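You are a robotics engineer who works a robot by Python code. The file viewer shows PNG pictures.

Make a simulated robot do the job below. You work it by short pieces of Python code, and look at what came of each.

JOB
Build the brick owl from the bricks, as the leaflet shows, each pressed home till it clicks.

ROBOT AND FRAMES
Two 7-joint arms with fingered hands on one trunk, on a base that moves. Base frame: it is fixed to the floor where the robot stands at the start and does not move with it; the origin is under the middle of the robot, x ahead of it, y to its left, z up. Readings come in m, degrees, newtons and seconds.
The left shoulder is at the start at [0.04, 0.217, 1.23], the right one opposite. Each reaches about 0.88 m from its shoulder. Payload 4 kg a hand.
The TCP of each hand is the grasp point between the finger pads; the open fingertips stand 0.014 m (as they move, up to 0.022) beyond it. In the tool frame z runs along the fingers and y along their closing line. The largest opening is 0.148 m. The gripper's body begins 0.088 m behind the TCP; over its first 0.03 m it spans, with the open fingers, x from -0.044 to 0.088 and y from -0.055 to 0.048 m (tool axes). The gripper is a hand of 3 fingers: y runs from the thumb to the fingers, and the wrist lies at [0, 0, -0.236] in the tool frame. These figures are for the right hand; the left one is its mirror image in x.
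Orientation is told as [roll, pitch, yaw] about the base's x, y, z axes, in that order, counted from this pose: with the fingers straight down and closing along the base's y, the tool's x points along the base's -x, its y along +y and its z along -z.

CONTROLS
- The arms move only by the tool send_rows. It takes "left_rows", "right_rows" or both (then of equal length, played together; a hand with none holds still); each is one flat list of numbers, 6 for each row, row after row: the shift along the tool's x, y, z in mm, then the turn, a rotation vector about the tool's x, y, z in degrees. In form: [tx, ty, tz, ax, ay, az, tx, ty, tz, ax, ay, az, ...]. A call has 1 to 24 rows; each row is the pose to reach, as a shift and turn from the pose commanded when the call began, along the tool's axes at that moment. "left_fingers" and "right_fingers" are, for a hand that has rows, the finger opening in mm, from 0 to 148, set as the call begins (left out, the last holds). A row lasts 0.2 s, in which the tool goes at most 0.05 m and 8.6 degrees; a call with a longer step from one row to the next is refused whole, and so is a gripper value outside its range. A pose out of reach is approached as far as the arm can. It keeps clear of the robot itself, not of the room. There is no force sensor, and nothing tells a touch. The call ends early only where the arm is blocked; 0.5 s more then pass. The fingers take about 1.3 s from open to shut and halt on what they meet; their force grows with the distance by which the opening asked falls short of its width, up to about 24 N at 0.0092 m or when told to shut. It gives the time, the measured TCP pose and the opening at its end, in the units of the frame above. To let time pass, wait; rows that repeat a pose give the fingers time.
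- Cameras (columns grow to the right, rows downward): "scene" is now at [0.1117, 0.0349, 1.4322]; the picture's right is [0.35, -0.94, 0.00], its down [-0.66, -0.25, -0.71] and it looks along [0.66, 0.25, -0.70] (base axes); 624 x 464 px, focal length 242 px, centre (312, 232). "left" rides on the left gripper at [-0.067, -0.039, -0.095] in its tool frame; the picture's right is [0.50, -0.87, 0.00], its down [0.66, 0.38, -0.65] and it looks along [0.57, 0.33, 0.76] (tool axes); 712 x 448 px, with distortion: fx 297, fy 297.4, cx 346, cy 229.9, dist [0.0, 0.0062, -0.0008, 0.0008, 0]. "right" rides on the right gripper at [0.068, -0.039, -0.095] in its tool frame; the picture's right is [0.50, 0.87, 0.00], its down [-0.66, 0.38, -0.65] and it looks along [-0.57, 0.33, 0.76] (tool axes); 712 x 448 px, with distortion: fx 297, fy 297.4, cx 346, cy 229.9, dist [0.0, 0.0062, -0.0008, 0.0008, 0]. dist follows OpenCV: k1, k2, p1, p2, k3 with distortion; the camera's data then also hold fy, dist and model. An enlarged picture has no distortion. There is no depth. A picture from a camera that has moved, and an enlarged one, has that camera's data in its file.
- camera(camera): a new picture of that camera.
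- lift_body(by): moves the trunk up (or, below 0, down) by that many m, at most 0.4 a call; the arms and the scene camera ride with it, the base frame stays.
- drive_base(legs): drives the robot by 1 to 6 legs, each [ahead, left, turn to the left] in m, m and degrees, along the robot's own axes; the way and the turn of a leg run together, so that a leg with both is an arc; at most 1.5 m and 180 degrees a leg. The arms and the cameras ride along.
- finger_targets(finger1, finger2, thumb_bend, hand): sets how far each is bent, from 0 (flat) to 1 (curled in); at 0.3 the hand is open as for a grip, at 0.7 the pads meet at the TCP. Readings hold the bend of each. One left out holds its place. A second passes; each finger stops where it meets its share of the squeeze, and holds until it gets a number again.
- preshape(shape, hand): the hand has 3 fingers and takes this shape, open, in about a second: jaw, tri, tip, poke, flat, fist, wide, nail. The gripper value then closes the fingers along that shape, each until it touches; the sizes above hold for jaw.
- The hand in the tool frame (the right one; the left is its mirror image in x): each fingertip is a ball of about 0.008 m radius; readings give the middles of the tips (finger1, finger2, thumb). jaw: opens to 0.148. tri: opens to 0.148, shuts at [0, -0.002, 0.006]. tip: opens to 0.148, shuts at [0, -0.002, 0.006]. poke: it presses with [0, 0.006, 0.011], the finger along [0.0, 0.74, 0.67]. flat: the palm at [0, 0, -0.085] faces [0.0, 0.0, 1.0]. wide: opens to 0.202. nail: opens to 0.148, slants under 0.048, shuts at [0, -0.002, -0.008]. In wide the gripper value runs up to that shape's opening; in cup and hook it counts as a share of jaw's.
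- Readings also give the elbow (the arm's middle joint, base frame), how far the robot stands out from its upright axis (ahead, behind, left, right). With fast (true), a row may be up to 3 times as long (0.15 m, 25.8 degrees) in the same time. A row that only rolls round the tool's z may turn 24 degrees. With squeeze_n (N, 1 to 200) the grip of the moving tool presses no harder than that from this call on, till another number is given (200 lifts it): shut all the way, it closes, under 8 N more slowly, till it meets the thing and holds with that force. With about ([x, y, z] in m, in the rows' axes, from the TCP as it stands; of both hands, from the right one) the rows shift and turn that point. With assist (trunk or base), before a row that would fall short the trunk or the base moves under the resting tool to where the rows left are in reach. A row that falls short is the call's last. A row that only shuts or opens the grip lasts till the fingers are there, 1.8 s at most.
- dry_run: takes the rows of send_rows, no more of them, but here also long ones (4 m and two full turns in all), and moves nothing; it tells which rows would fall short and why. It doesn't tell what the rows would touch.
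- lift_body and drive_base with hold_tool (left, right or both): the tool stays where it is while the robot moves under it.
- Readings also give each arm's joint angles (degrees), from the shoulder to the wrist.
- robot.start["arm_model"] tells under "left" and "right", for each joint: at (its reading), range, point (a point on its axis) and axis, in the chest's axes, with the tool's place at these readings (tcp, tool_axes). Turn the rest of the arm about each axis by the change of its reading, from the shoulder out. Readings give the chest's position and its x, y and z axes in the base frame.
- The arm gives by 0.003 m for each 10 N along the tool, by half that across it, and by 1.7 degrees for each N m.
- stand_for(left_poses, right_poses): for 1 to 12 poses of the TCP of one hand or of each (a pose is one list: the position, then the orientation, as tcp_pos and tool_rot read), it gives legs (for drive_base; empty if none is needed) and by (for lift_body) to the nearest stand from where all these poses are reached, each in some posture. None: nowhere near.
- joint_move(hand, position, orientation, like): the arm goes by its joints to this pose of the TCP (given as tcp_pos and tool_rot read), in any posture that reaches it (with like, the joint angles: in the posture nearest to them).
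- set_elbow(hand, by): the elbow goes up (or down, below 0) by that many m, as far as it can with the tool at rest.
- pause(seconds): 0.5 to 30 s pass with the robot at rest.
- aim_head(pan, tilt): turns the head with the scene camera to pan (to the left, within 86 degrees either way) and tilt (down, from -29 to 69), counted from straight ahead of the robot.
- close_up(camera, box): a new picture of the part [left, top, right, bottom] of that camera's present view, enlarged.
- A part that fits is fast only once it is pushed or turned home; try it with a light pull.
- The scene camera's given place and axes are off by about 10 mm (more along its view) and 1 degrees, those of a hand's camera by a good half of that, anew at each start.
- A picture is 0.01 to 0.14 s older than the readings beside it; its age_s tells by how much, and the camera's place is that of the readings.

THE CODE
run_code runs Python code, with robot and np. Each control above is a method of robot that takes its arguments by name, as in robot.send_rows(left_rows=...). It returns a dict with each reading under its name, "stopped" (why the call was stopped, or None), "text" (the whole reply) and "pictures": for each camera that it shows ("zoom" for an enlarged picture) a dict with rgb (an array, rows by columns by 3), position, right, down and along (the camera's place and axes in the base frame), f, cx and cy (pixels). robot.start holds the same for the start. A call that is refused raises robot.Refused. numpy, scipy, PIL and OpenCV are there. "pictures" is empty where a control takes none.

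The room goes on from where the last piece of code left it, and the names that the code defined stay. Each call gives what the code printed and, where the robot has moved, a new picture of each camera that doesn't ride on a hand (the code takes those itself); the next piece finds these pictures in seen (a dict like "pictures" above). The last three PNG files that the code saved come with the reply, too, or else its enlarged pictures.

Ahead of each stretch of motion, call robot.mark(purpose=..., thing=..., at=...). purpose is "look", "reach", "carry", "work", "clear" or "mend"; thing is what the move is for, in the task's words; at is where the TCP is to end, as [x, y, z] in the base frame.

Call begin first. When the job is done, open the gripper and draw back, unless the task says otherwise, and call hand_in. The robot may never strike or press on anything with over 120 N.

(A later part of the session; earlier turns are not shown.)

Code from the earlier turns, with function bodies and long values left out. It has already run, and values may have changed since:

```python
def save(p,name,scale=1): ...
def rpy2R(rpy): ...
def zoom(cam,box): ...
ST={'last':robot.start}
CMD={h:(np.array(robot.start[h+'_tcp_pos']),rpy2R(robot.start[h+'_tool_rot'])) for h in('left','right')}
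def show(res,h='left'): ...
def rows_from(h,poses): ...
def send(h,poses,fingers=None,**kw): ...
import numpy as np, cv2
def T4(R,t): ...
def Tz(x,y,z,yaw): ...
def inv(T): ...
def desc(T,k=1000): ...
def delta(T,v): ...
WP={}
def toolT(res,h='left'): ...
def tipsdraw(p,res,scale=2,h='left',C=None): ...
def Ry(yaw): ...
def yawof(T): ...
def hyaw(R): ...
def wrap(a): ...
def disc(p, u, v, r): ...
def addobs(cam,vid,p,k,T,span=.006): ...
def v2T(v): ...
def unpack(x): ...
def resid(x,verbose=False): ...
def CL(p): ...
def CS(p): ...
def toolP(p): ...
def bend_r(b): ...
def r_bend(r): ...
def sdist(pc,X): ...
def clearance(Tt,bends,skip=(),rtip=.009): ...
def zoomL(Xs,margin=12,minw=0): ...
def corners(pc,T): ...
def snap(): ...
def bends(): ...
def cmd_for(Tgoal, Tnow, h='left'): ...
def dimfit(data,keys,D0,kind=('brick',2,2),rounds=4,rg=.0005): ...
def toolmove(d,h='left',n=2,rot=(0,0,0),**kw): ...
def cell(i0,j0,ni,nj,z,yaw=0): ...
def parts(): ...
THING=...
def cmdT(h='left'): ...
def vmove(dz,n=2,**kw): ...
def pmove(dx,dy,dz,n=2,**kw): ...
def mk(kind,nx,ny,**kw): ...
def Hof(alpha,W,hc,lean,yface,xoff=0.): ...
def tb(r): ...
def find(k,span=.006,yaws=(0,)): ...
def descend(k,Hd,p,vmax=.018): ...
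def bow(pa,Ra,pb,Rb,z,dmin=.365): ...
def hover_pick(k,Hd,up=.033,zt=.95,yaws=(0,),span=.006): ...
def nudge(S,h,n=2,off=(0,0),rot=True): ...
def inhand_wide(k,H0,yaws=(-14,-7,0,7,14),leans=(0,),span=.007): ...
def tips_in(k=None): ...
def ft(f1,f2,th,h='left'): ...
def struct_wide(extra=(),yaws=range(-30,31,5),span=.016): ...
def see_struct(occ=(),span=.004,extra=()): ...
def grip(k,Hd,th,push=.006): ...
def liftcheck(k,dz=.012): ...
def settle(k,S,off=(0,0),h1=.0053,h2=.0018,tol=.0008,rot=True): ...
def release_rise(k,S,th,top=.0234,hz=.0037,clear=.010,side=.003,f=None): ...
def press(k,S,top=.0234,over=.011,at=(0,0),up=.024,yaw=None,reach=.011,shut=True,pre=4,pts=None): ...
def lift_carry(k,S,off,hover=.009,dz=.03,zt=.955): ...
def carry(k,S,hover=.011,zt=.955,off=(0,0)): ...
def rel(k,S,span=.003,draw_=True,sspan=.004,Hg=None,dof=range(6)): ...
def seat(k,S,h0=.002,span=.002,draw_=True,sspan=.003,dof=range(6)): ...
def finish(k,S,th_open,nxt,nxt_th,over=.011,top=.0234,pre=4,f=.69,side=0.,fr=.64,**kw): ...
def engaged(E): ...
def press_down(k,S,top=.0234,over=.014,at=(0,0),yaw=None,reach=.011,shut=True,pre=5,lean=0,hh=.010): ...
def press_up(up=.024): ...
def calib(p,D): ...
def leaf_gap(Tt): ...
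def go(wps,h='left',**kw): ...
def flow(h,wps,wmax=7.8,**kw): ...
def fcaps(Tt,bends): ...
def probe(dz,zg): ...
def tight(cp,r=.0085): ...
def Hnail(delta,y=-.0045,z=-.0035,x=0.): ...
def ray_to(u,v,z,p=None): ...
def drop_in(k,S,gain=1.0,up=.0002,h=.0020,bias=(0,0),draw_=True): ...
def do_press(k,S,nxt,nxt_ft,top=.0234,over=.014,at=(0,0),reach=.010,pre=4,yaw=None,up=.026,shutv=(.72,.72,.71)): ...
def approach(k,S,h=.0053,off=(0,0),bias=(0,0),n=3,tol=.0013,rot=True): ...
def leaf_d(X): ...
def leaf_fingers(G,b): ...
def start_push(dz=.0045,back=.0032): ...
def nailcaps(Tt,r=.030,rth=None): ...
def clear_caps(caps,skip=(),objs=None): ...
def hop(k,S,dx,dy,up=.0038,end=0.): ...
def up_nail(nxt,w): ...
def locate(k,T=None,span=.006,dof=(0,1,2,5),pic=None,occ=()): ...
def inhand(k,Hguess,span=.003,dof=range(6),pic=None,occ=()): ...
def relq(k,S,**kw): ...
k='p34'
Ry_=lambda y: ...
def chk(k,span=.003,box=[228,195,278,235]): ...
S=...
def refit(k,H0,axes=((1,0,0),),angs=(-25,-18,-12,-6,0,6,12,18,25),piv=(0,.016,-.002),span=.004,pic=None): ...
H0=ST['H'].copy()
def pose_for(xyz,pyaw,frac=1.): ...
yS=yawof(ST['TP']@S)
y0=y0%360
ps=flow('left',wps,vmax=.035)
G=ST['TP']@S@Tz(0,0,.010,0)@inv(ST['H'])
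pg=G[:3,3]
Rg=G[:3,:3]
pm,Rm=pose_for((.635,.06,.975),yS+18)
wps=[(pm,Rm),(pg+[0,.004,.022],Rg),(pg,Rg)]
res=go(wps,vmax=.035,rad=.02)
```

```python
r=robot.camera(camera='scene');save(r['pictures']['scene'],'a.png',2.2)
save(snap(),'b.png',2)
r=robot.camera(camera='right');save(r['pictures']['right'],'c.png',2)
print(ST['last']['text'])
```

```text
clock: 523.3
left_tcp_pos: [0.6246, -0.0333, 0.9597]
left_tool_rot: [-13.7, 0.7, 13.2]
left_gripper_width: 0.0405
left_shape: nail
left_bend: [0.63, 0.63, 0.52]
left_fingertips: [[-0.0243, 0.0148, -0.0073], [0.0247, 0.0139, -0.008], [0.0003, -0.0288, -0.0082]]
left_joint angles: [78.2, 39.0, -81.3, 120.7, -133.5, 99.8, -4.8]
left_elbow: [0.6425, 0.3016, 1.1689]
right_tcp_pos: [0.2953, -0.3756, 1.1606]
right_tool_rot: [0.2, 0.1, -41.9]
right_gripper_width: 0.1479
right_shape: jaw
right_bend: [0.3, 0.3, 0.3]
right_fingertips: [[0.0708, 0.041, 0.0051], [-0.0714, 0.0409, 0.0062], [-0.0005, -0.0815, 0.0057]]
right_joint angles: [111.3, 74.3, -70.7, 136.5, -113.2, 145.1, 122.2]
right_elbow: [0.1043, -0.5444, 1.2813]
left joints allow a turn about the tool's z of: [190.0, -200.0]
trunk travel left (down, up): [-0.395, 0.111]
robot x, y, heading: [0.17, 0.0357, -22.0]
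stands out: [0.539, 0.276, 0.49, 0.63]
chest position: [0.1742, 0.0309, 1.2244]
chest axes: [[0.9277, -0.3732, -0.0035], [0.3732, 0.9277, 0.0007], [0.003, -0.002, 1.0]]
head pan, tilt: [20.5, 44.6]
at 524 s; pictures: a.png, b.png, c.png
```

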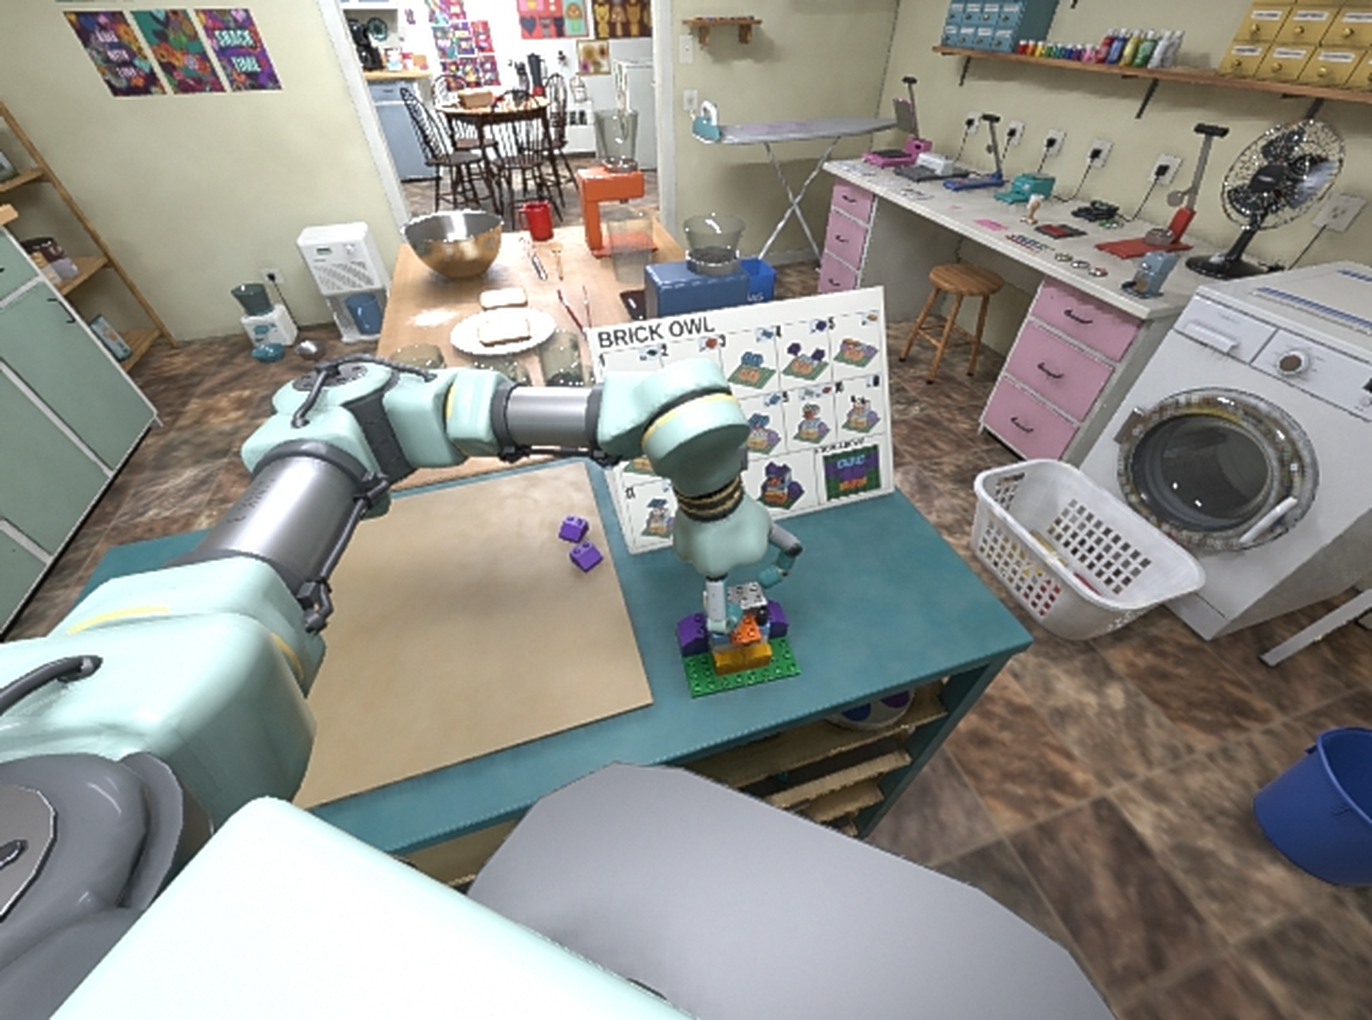

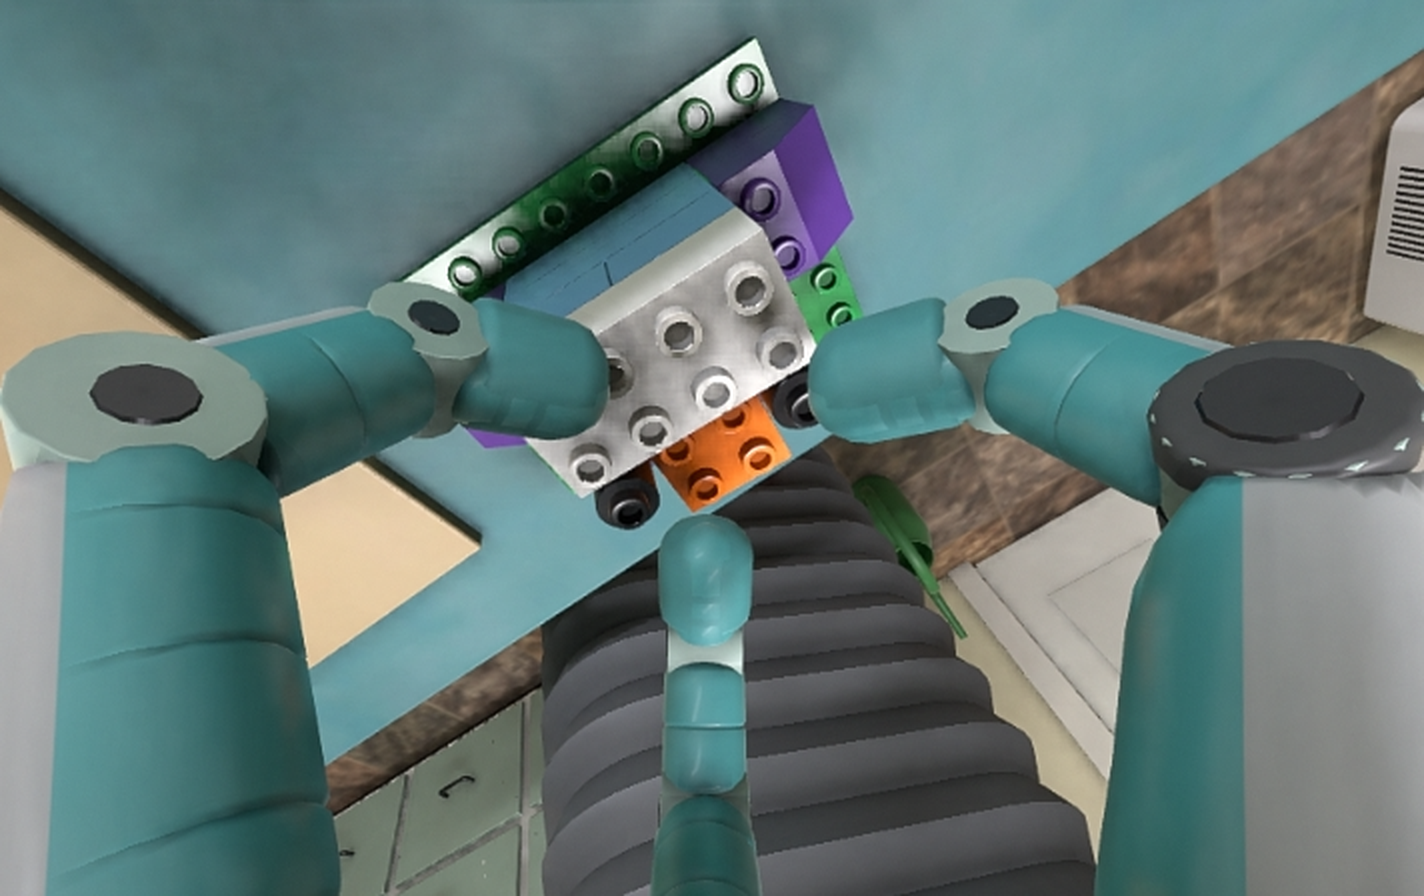

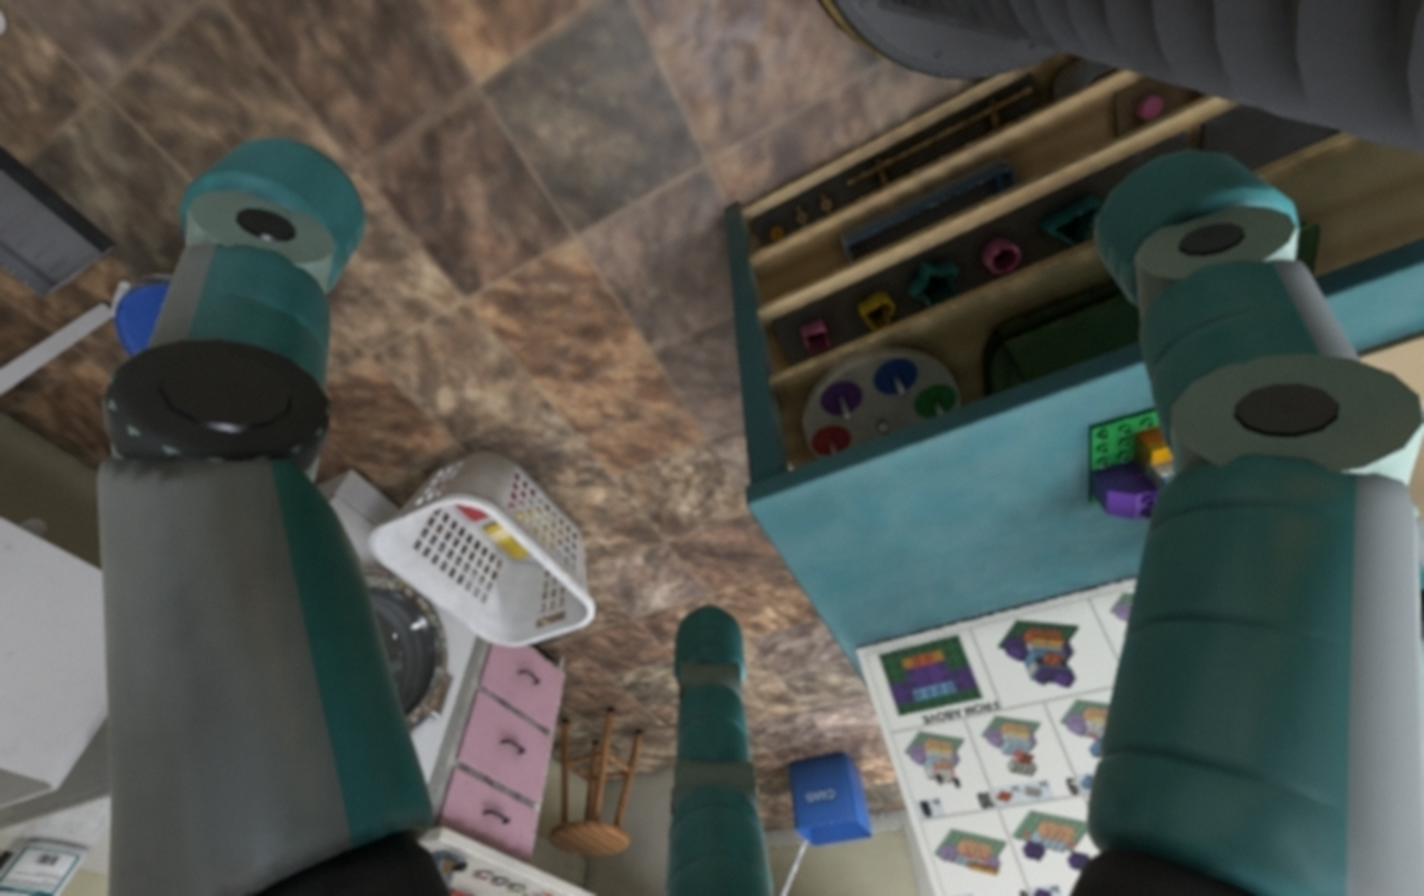

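```python
robot.mark(purpose='mend',thing=THING[k],at=[float(x) for x in CMD['left'][0]])
def ray_ground(p,u,v,z):
    d=np.array(p['along'])+np.array(p['right'])*(u-p['cx'])/p['f']+np.array(p['down'])*(v-p['cy'])/p['f'];o=np.array(p['position']);return o+d*(z-o[2])/d[2]
pl=snap();print([np.round(ray_ground(pl,u,0,.863),3).tolist() for u in(0,178,356,534,711)])
ps_=robot.camera(camera='scene')['pictures']['scene'];print([np.round(ray_ground(ps_,u/2.2,v/2.2,.863),3).tolist() for u,v in((675,550),(770,525),(700,600),(790,570),(1030,645),(650,755))])
save(zoom('right',[300,0,712,260]),'a.png',2)
save(zoom('left',[180,250,560,448]),'b.png',2)
save(zoom('scene',[280,220,480,400]),'c.png',2)
```

```text
[[0.737, 0.073, 0.863], [0.716, 0.002, 0.863], [0.691, -0.084, 0.863], [0.659, -0.189, 0.863], [0.62, -0.321, 0.863]]
[[0.776, 0.026, 0.863], [0.821, -0.113, 0.863], [0.69, -0.005, 0.863], [0.737, -0.129, 0.863], [0.615, -0.398, 0.863], [0.498, 0.054, 0.863]]
at 524 s; pictures: a.png, b.png, c.png
```

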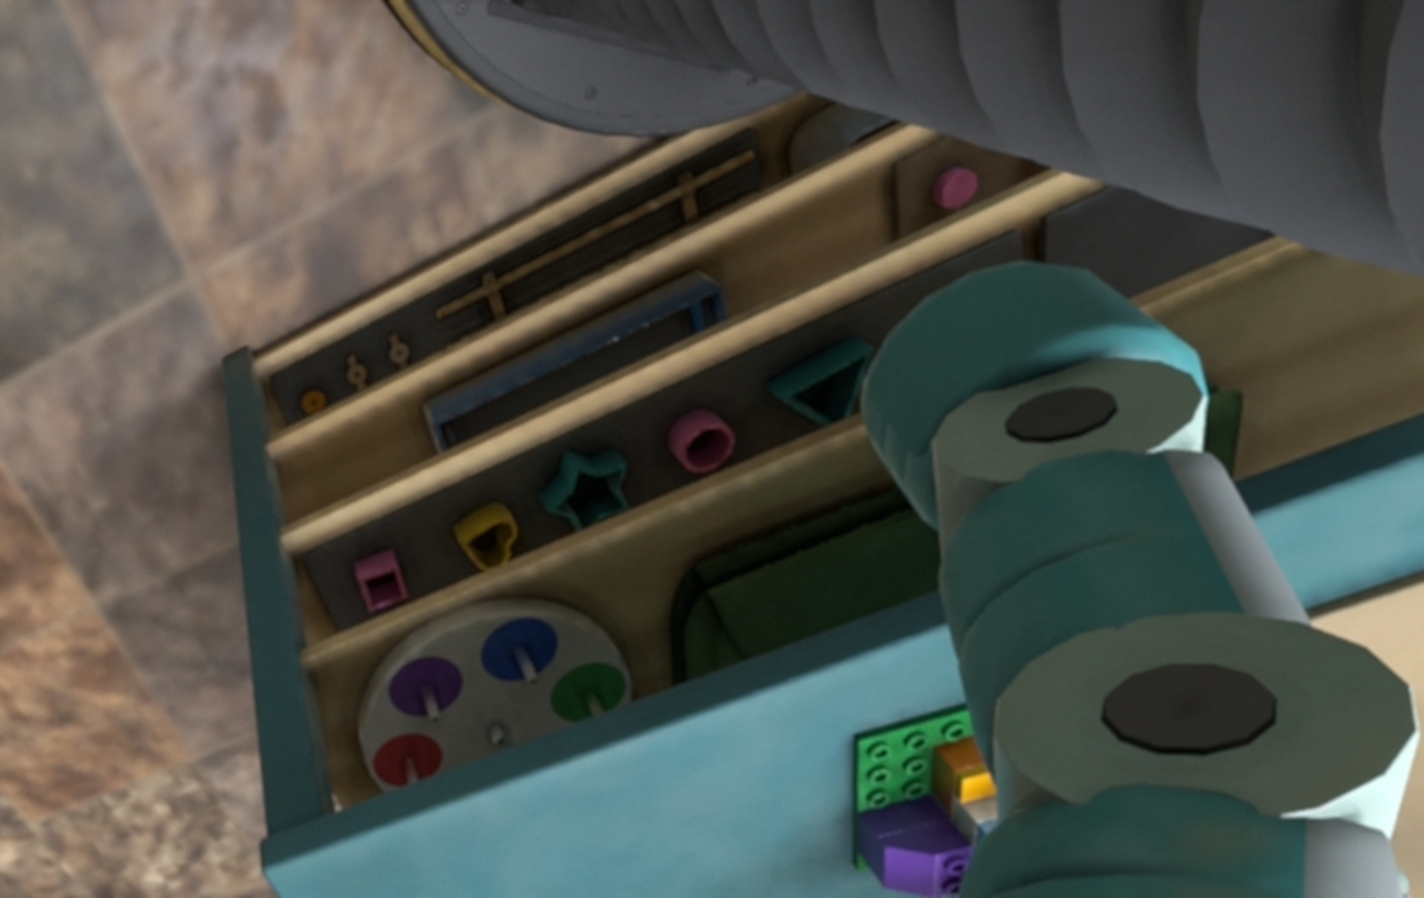

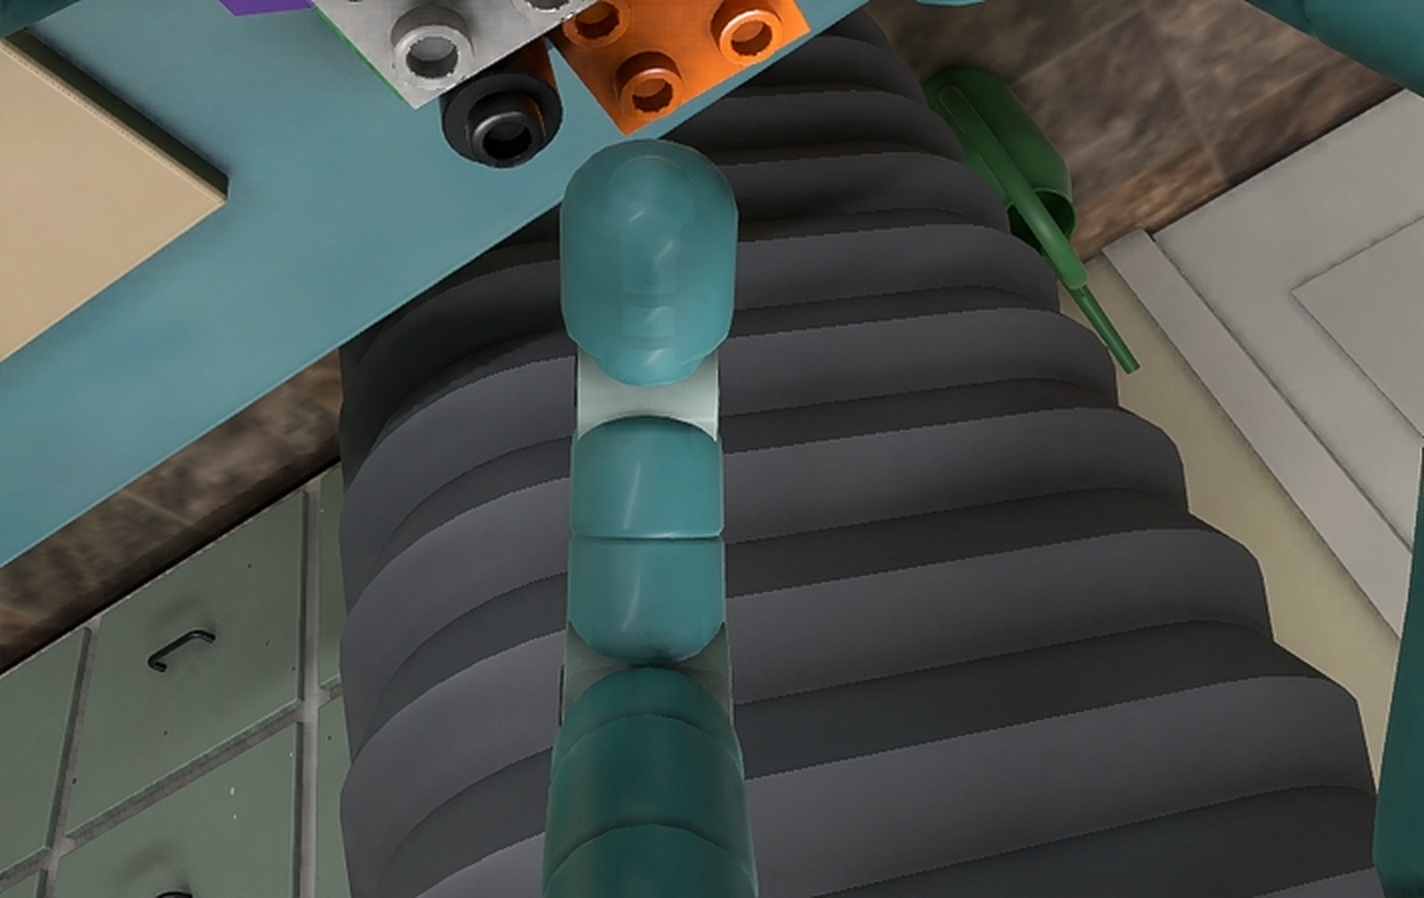

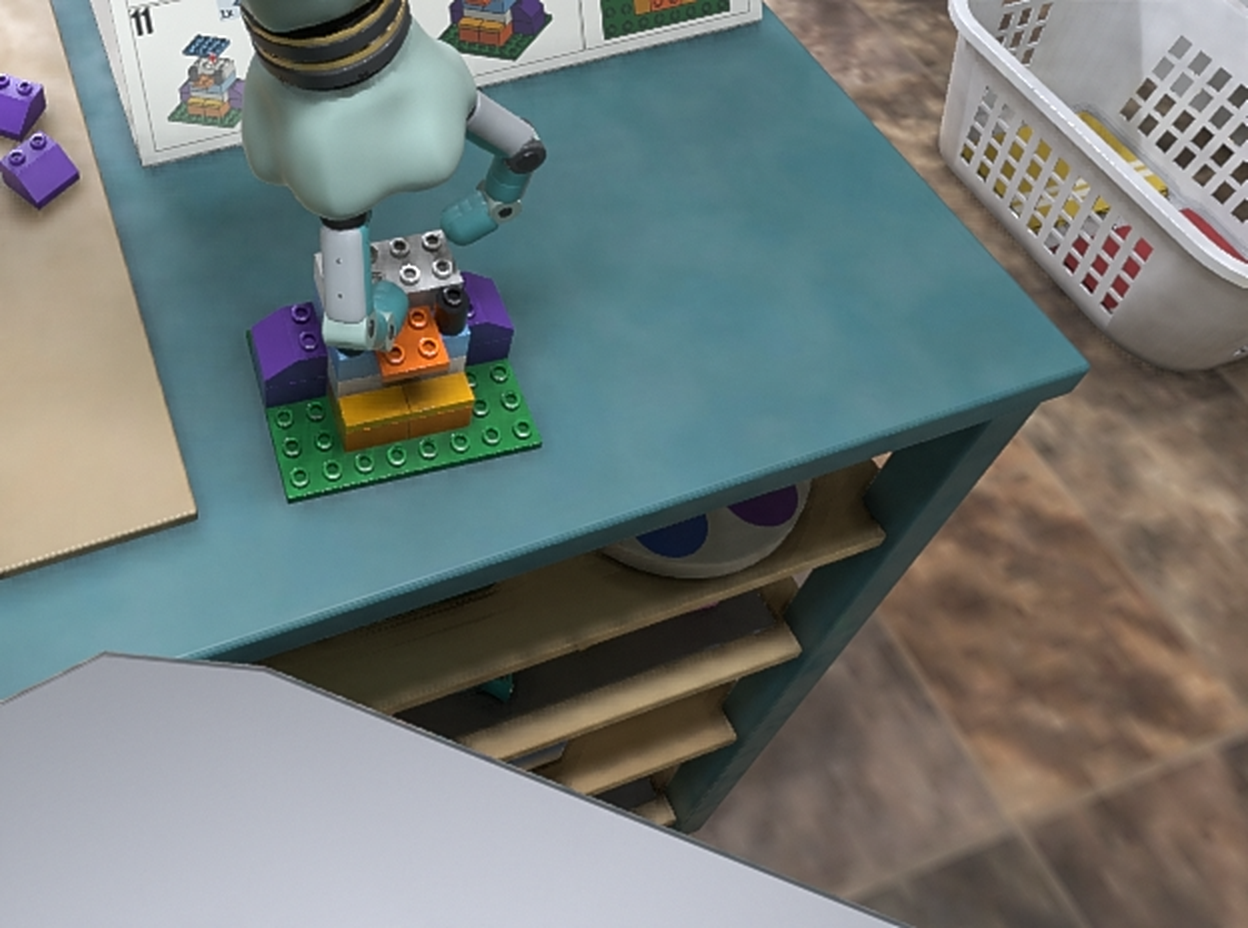

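```python
p0,Rc=CMD['left']
robot.mark(purpose='mend',thing=THING[k],at=[.60,.13,1.03])
res=go([(p0+[0,.002,.035],Rc),([.60,.13,1.03],Ry_(12))],vmax=.04,rad=.02,squeeze_n=200);show(res)
r=robot.camera(camera='scene');save(r['pictures']['scene'],'a.png',2.2)
save(snap(),'b.png',2)
```

```text
t 526.3 stopped None | left [0.5995, 0.1312, 1.0323] [0.0, -0.1, 12.2] w 0.0412 bend [0.63, 0.63, 0.52] q [93.5, 58.0, -84.3, 132.7, -122.1, 116.9, -19.9]
at 526 s; pictures: scene, a.png, b.png
```

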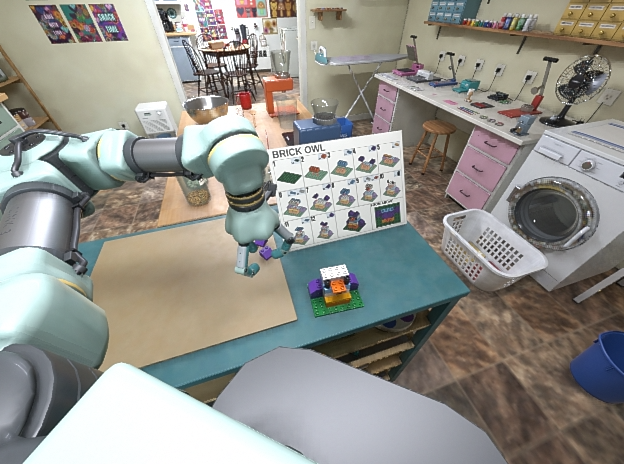

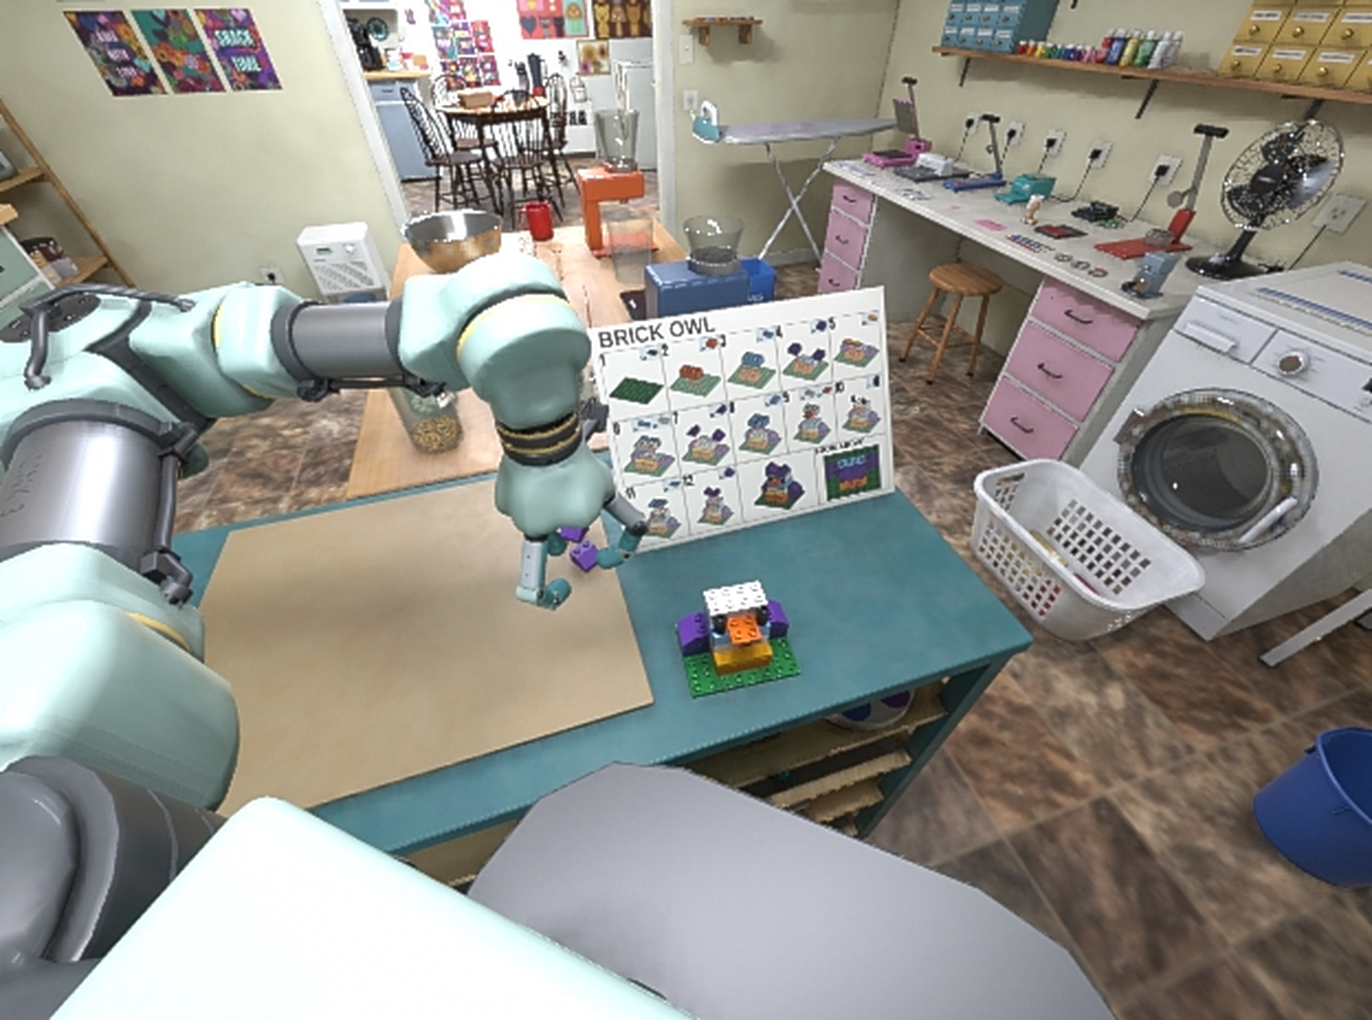

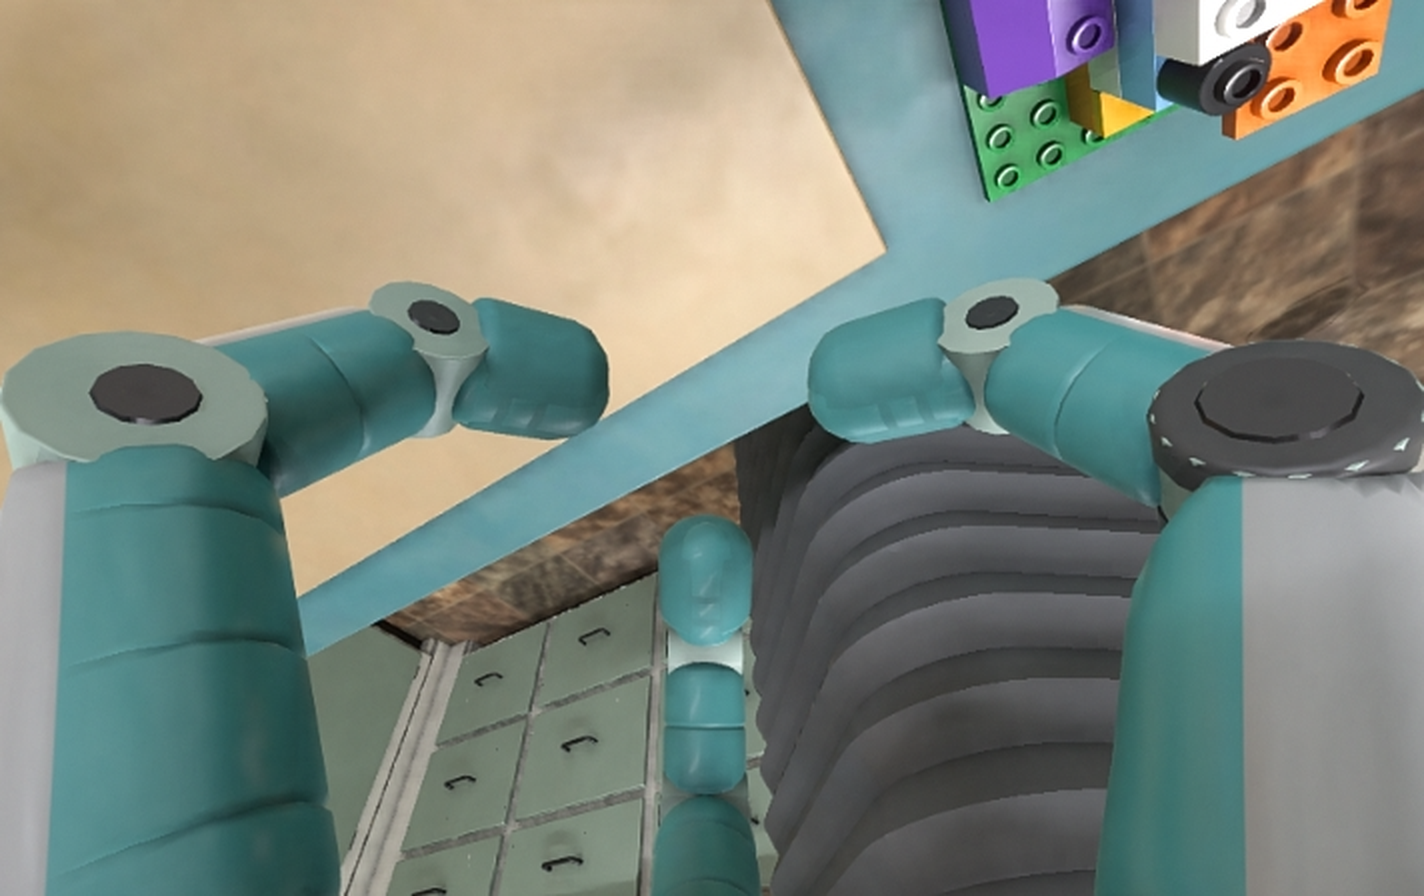

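```python
save(zoom('scene',[400,250,624,464]),'a.png',2)
save(zoom('scene',[140,80,380,250]),'b.png',2)
save(zoom('right',[0,0,420,448]),'c.png',2)
```

```text
at 526 s; pictures: a.png, b.png, c.png
```

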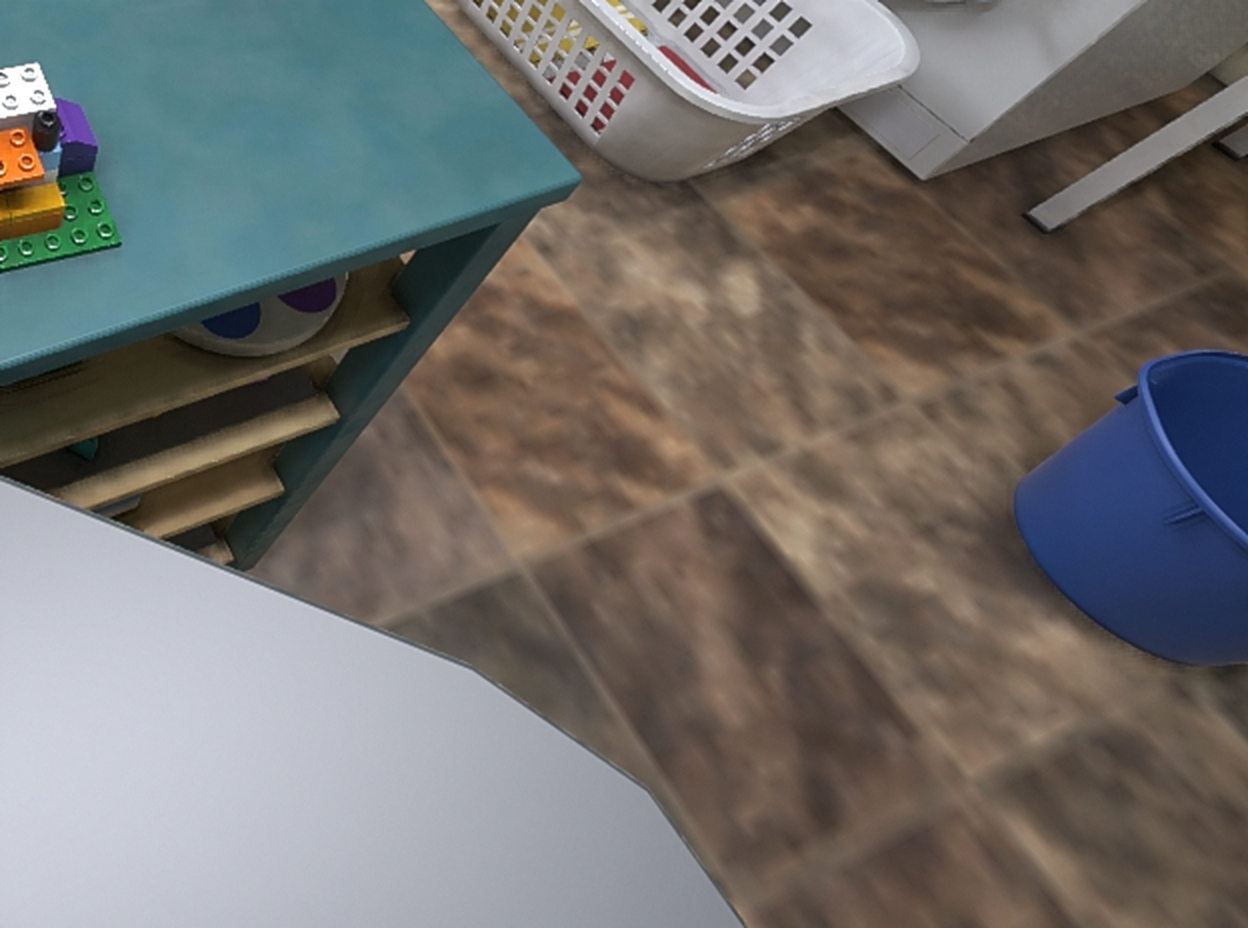

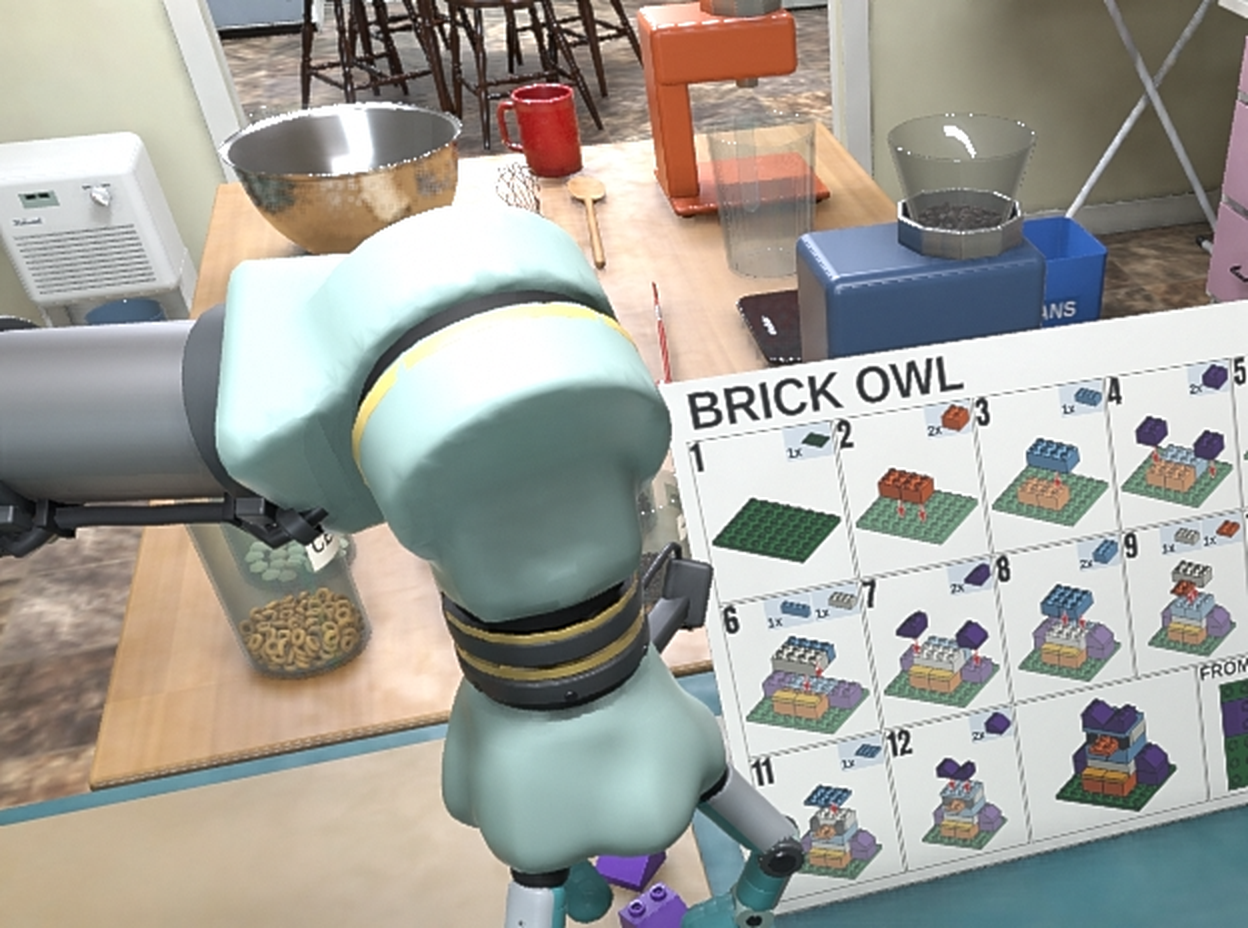

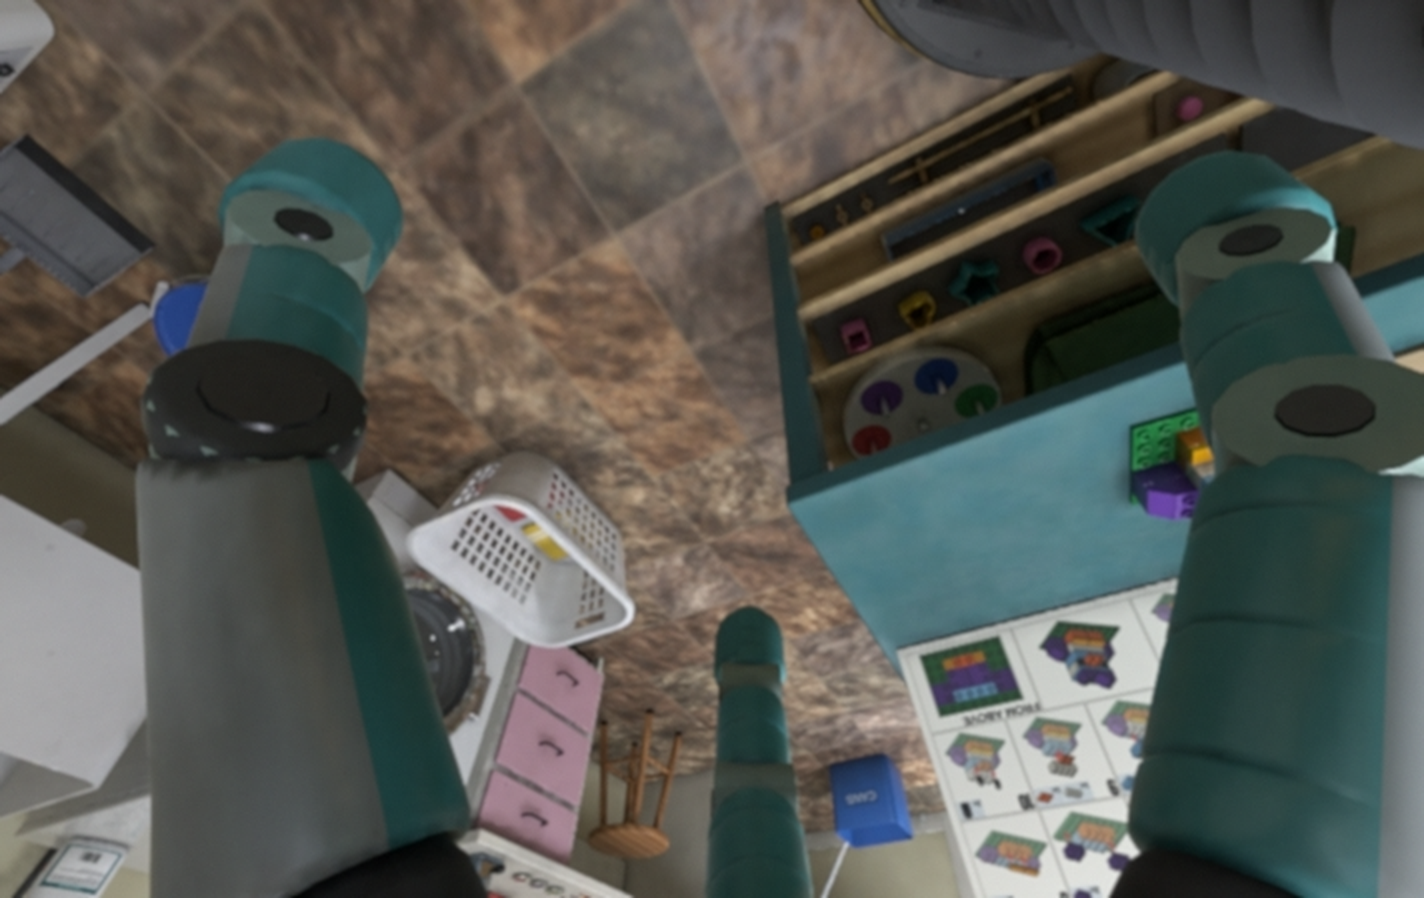

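```python
for tgt,yw in(((.36,.55,1.03),85),((.38,.50,1.03),90),((.33,.60,1.0),80)):
    ps=flow('left',[(tgt,Ry_(yw))],vmax=.044);print(tgt,len(ps),robot.dry_run(left_rows=rows_from('left',ps))['text'][:200])
print(CMD.get('right'))
print(robot.dry_run(right_rows=[0,0,0,0,0,-20,0,0,0,0,0,-40,0,0,0,0,0,-60,0,0,0,0,0,-80])['text'])
import json
am=robot.start['arm_model'];print(json.dumps(am['left'])[:1500])
```

```text
(0.36, 0.55, 1.03) 13 left hand would fall short: row 3, 4, 5, 6, 7, 8, 9, 10, 11, 12, 13 (row 3: joint 4 at its end (1 is at the shoulder); short by 0.005 m and 1.0 degrees; another posture of the arm reaches the last pos
(0.38, 0.5, 1.03) 12 left hand would fall short: row 3, 4, 5, 6, 7, 8, 9, 10, 11, 12 (row 3: joint 4 at its end (1 is at the shoulder); short by 0.005 m and 1.0 degrees; another posture of the arm reaches the last pose; w
(0.33, 0.6, 1.0) 14 left hand would fall short: row 3, 4, 5, 6, 7, 8, 9, 10, 11, 12, 13, 14 (row 3: joint 4 at its end (1 is at the shoulder); short by 0.01 m and 1.0 degrees; another posture of the arm reaches the last 
(array([ 0.2948, -0.3733,  1.1598]), array([[-0.7443,  0.6678,  0.0012],
       [ 0.6678,  0.7443,  0.0013],
       [ 0.    ,  0.0017, -1.    ]]))
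every row is in reach
right fingertips at the last pose, as now bent (base frame): [[0.214, -0.385, 1.154], [0.325, -0.298, 1.154], [0.345, -0.438, 1.154]]
{"at": [-5.95, 120.26, 12.21, 121.88, -89.81, 93.98, -84.28], "range": [[-66.0, 170.0], [-23.0, 147.0], [-147.0, 147.0], [2.0, 144.0], [-164.0, 164.0], [-164.0, 164.0], [-172.0, 172.0]], "point": [[0.0356, 0.1442, 0.0012], [0.0356, 0.2144, 0.0013], [0.0411, 0.3089, 0.0564], [0.0838, 0.5263, 0.1875], [0.1732, 0.4981, 0.1844], [0.3271, 0.3949, 0.1477], [0.3274, 0.395, 0.0927]], "axis": [[0.0, -1.0, -0.0018], [0.995, 0.0002, -0.1001], [-0.0504, -0.8629, -0.5029], [0.126, 0.494, -0.8603], [-0.8147, 0.5463, 0.1944], [0.083, 0.8603, 0.503], [-0.0063, -0.0026, 1.0]], "slides": [false, false, false, false, false, false, false], "tcp": [0.3286, 0.3955, -0.088], "tool_axes": [[-1.0, -0.0001, -0.0063], [-0.0002, 1.0, 0.0026], [0.0063, 0.0026, -1.0]]}
at 526 s; pictures: scene
```

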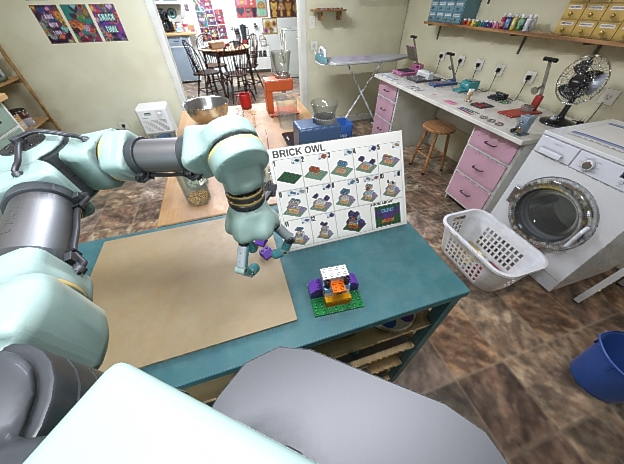

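```python
r0=ST['last'];CMD['right']=(np.array(r0['right_tcp_pos']),rpy2R(r0['right_tool_rot']))
robot.mark(purpose='mend',thing=THING[k],at=[.42,-.46,1.12])
ps=flow('right',[([.42,-.46,1.12],Ry_(66))],vmax=.044);t=robot.dry_run(right_rows=rows_from('right',ps))['text'];print(len(ps),t)
assert 'every row' in t
res=send('right',ps);show(res,'right')
pr=robot.camera(camera='right')['pictures']['right'];save(pr,'a.png',2)
```

```text
16 every row is in reach
right fingertips at the last pose, as now bent (base frame): [[0.353, -0.507, 1.114], [0.411, -0.377, 1.114], [0.494, -0.492, 1.114]]
t 530.1 stopped None | right [0.4191, -0.4589, 1.1187] [-0.1, 0.1, 65.9] w 0.1479 bend [0.3, 0.3, 0.3] q [112.3, 66.1, -93.3, 111.2, -121.5, 128.4, 2.6]
at 530 s; pictures: scene, a.png
```

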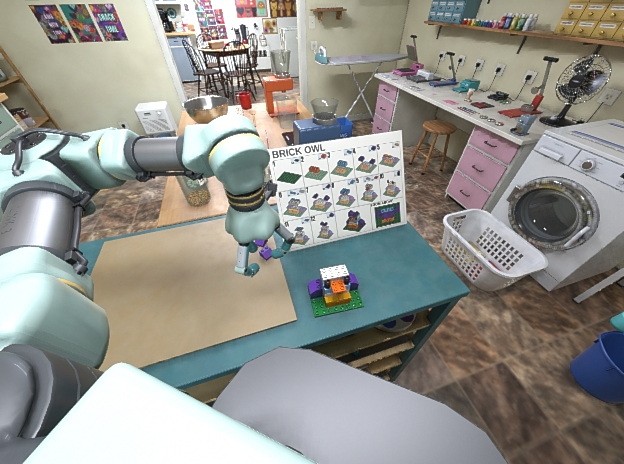

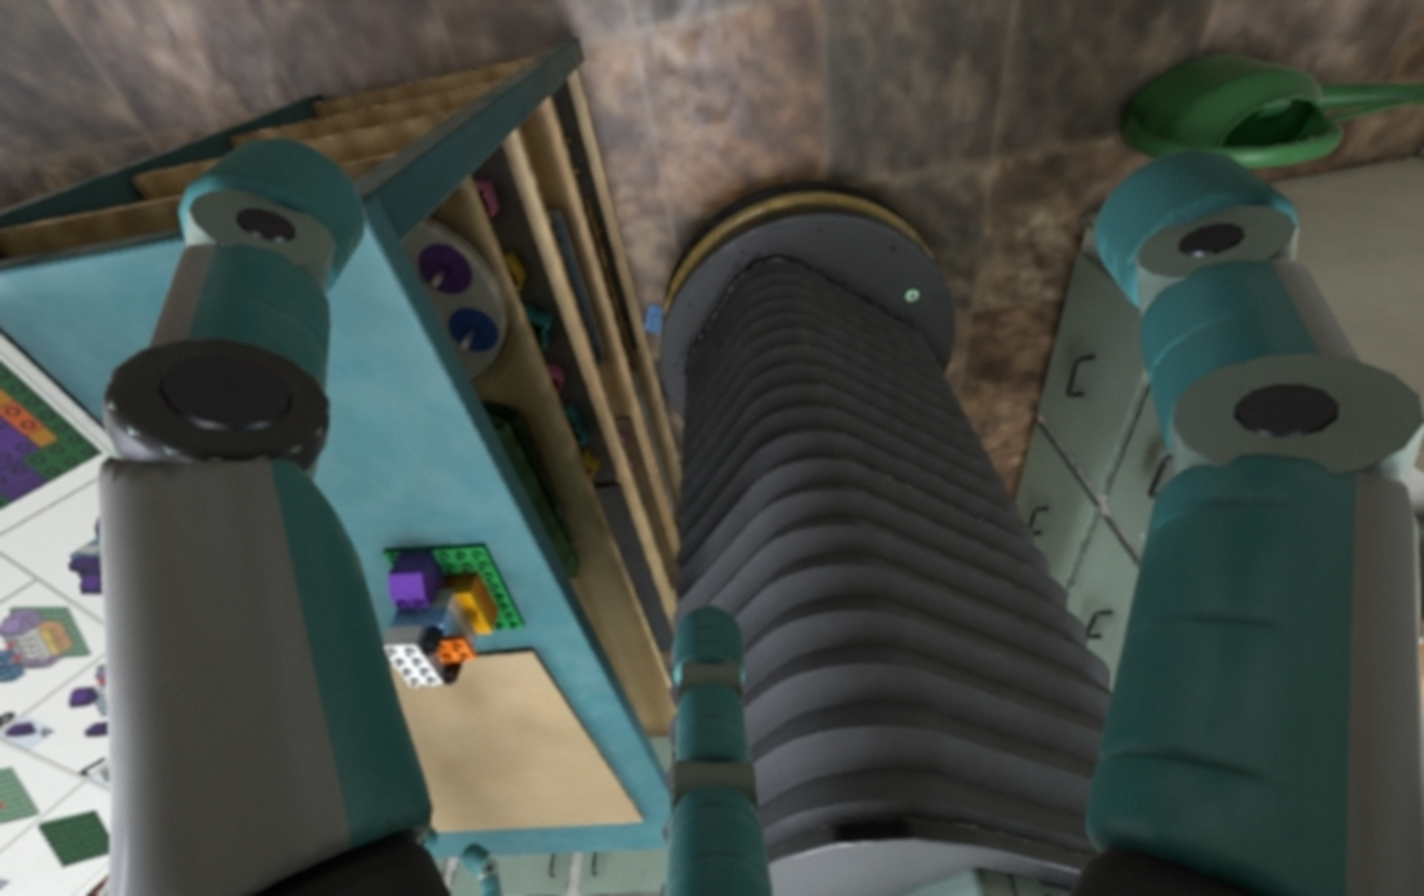

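```python
z=zoom('right',[286,135,366,185]);save(z,'a.png',2)
print(np.round(ray_ground(pr,326,160,.005),3))
for nm,(u,v) in dict(leg=(580/2,42/2),b1=(800/2,182/2),b2=(955/2,330/2),cab=(1090/2,232/2),cab2=(1015/2,500/2),can=(1200/2,110/2),wall=(1424/2,160/2)).items(): print(nm,np.round(ray_ground(pr,u,v,0),3))
print(ST['last']['trunk travel left (down, up)'],ST['last']['chest position'],ST['last']['stands out'])
print(robot.start['text'] if 'text' in robot.start else robot.start.keys())
```

```text
[0.45  0.102 0.005]
leg [ 0.601 -0.395  0.   ]
b1 [ 0.184 -0.216  0.   ]
b2 [-0.236  0.058  0.   ]
cab [-0.422 -0.184  0.   ]
cab2 [-0.62   0.562  0.   ]
can [-0.501 -0.41   0.   ]
wall [-0.974 -0.377  0.   ]
[-0.395, 0.111] [0.1739, 0.0317, 1.2233] [0.506, 0.276, 0.575, 0.608]
clock: 0.0
left_tcp_pos: [0.3374, 0.3988, 1.1368]
left_tool_rot: [0.0, 0.1, -0.1]
left_gripper_width: 0.1479
left_shape: jaw
left_bend: [0.3, 0.3, 0.3]
left_fingertips: [[-0.0713, 0.0414, 0.0062], [0.0711, 0.0408, 0.0065], [-0.0007, -0.0811, 0.0064]]
left_joint angles: [-6.0, 120.3, 12.2, 121.9, -89.8, 94.0, -84.3]
left_elbow: [0.09, 0.5288, 1.4143]
right_tcp_pos: [0.3828, 0.0142, 1.1548]
right_tool_rot: [0.0, 0.2, -0.1]
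right_gripper_width: 0.1479
right_shape: jaw
right_bend: [0.3, 0.3, 0.3]
right_fingertips: [[0.0708, 0.041, 0.0051], [-0.0714, 0.0409, 0.0062], [-0.0005, -0.0815, 0.0057]]
right_joint angles: [103.5, 11.1, -74.9, 106.3, -118.2, 128.7, 142.9]
right_elbow: [0.3929, -0.2597, 1.3231]
trunk travel left (down, up): [-0.4, 0.106]
robot x, y, heading: [-0.0024, 0.0018, 0.0]
stands out: [0.468, 0.276, 0.612, 0.318]
chest position: [0.0045, 0.0023, 1.2296]
chest axes: [[1.0, 0.0, -0.0036], [0.0, 1.0, -0.0018], [0.0036, 0.0018, 1.0]]
head pan, tilt: [20.5, 44.6]
at 530 s; pictures: a.png
```

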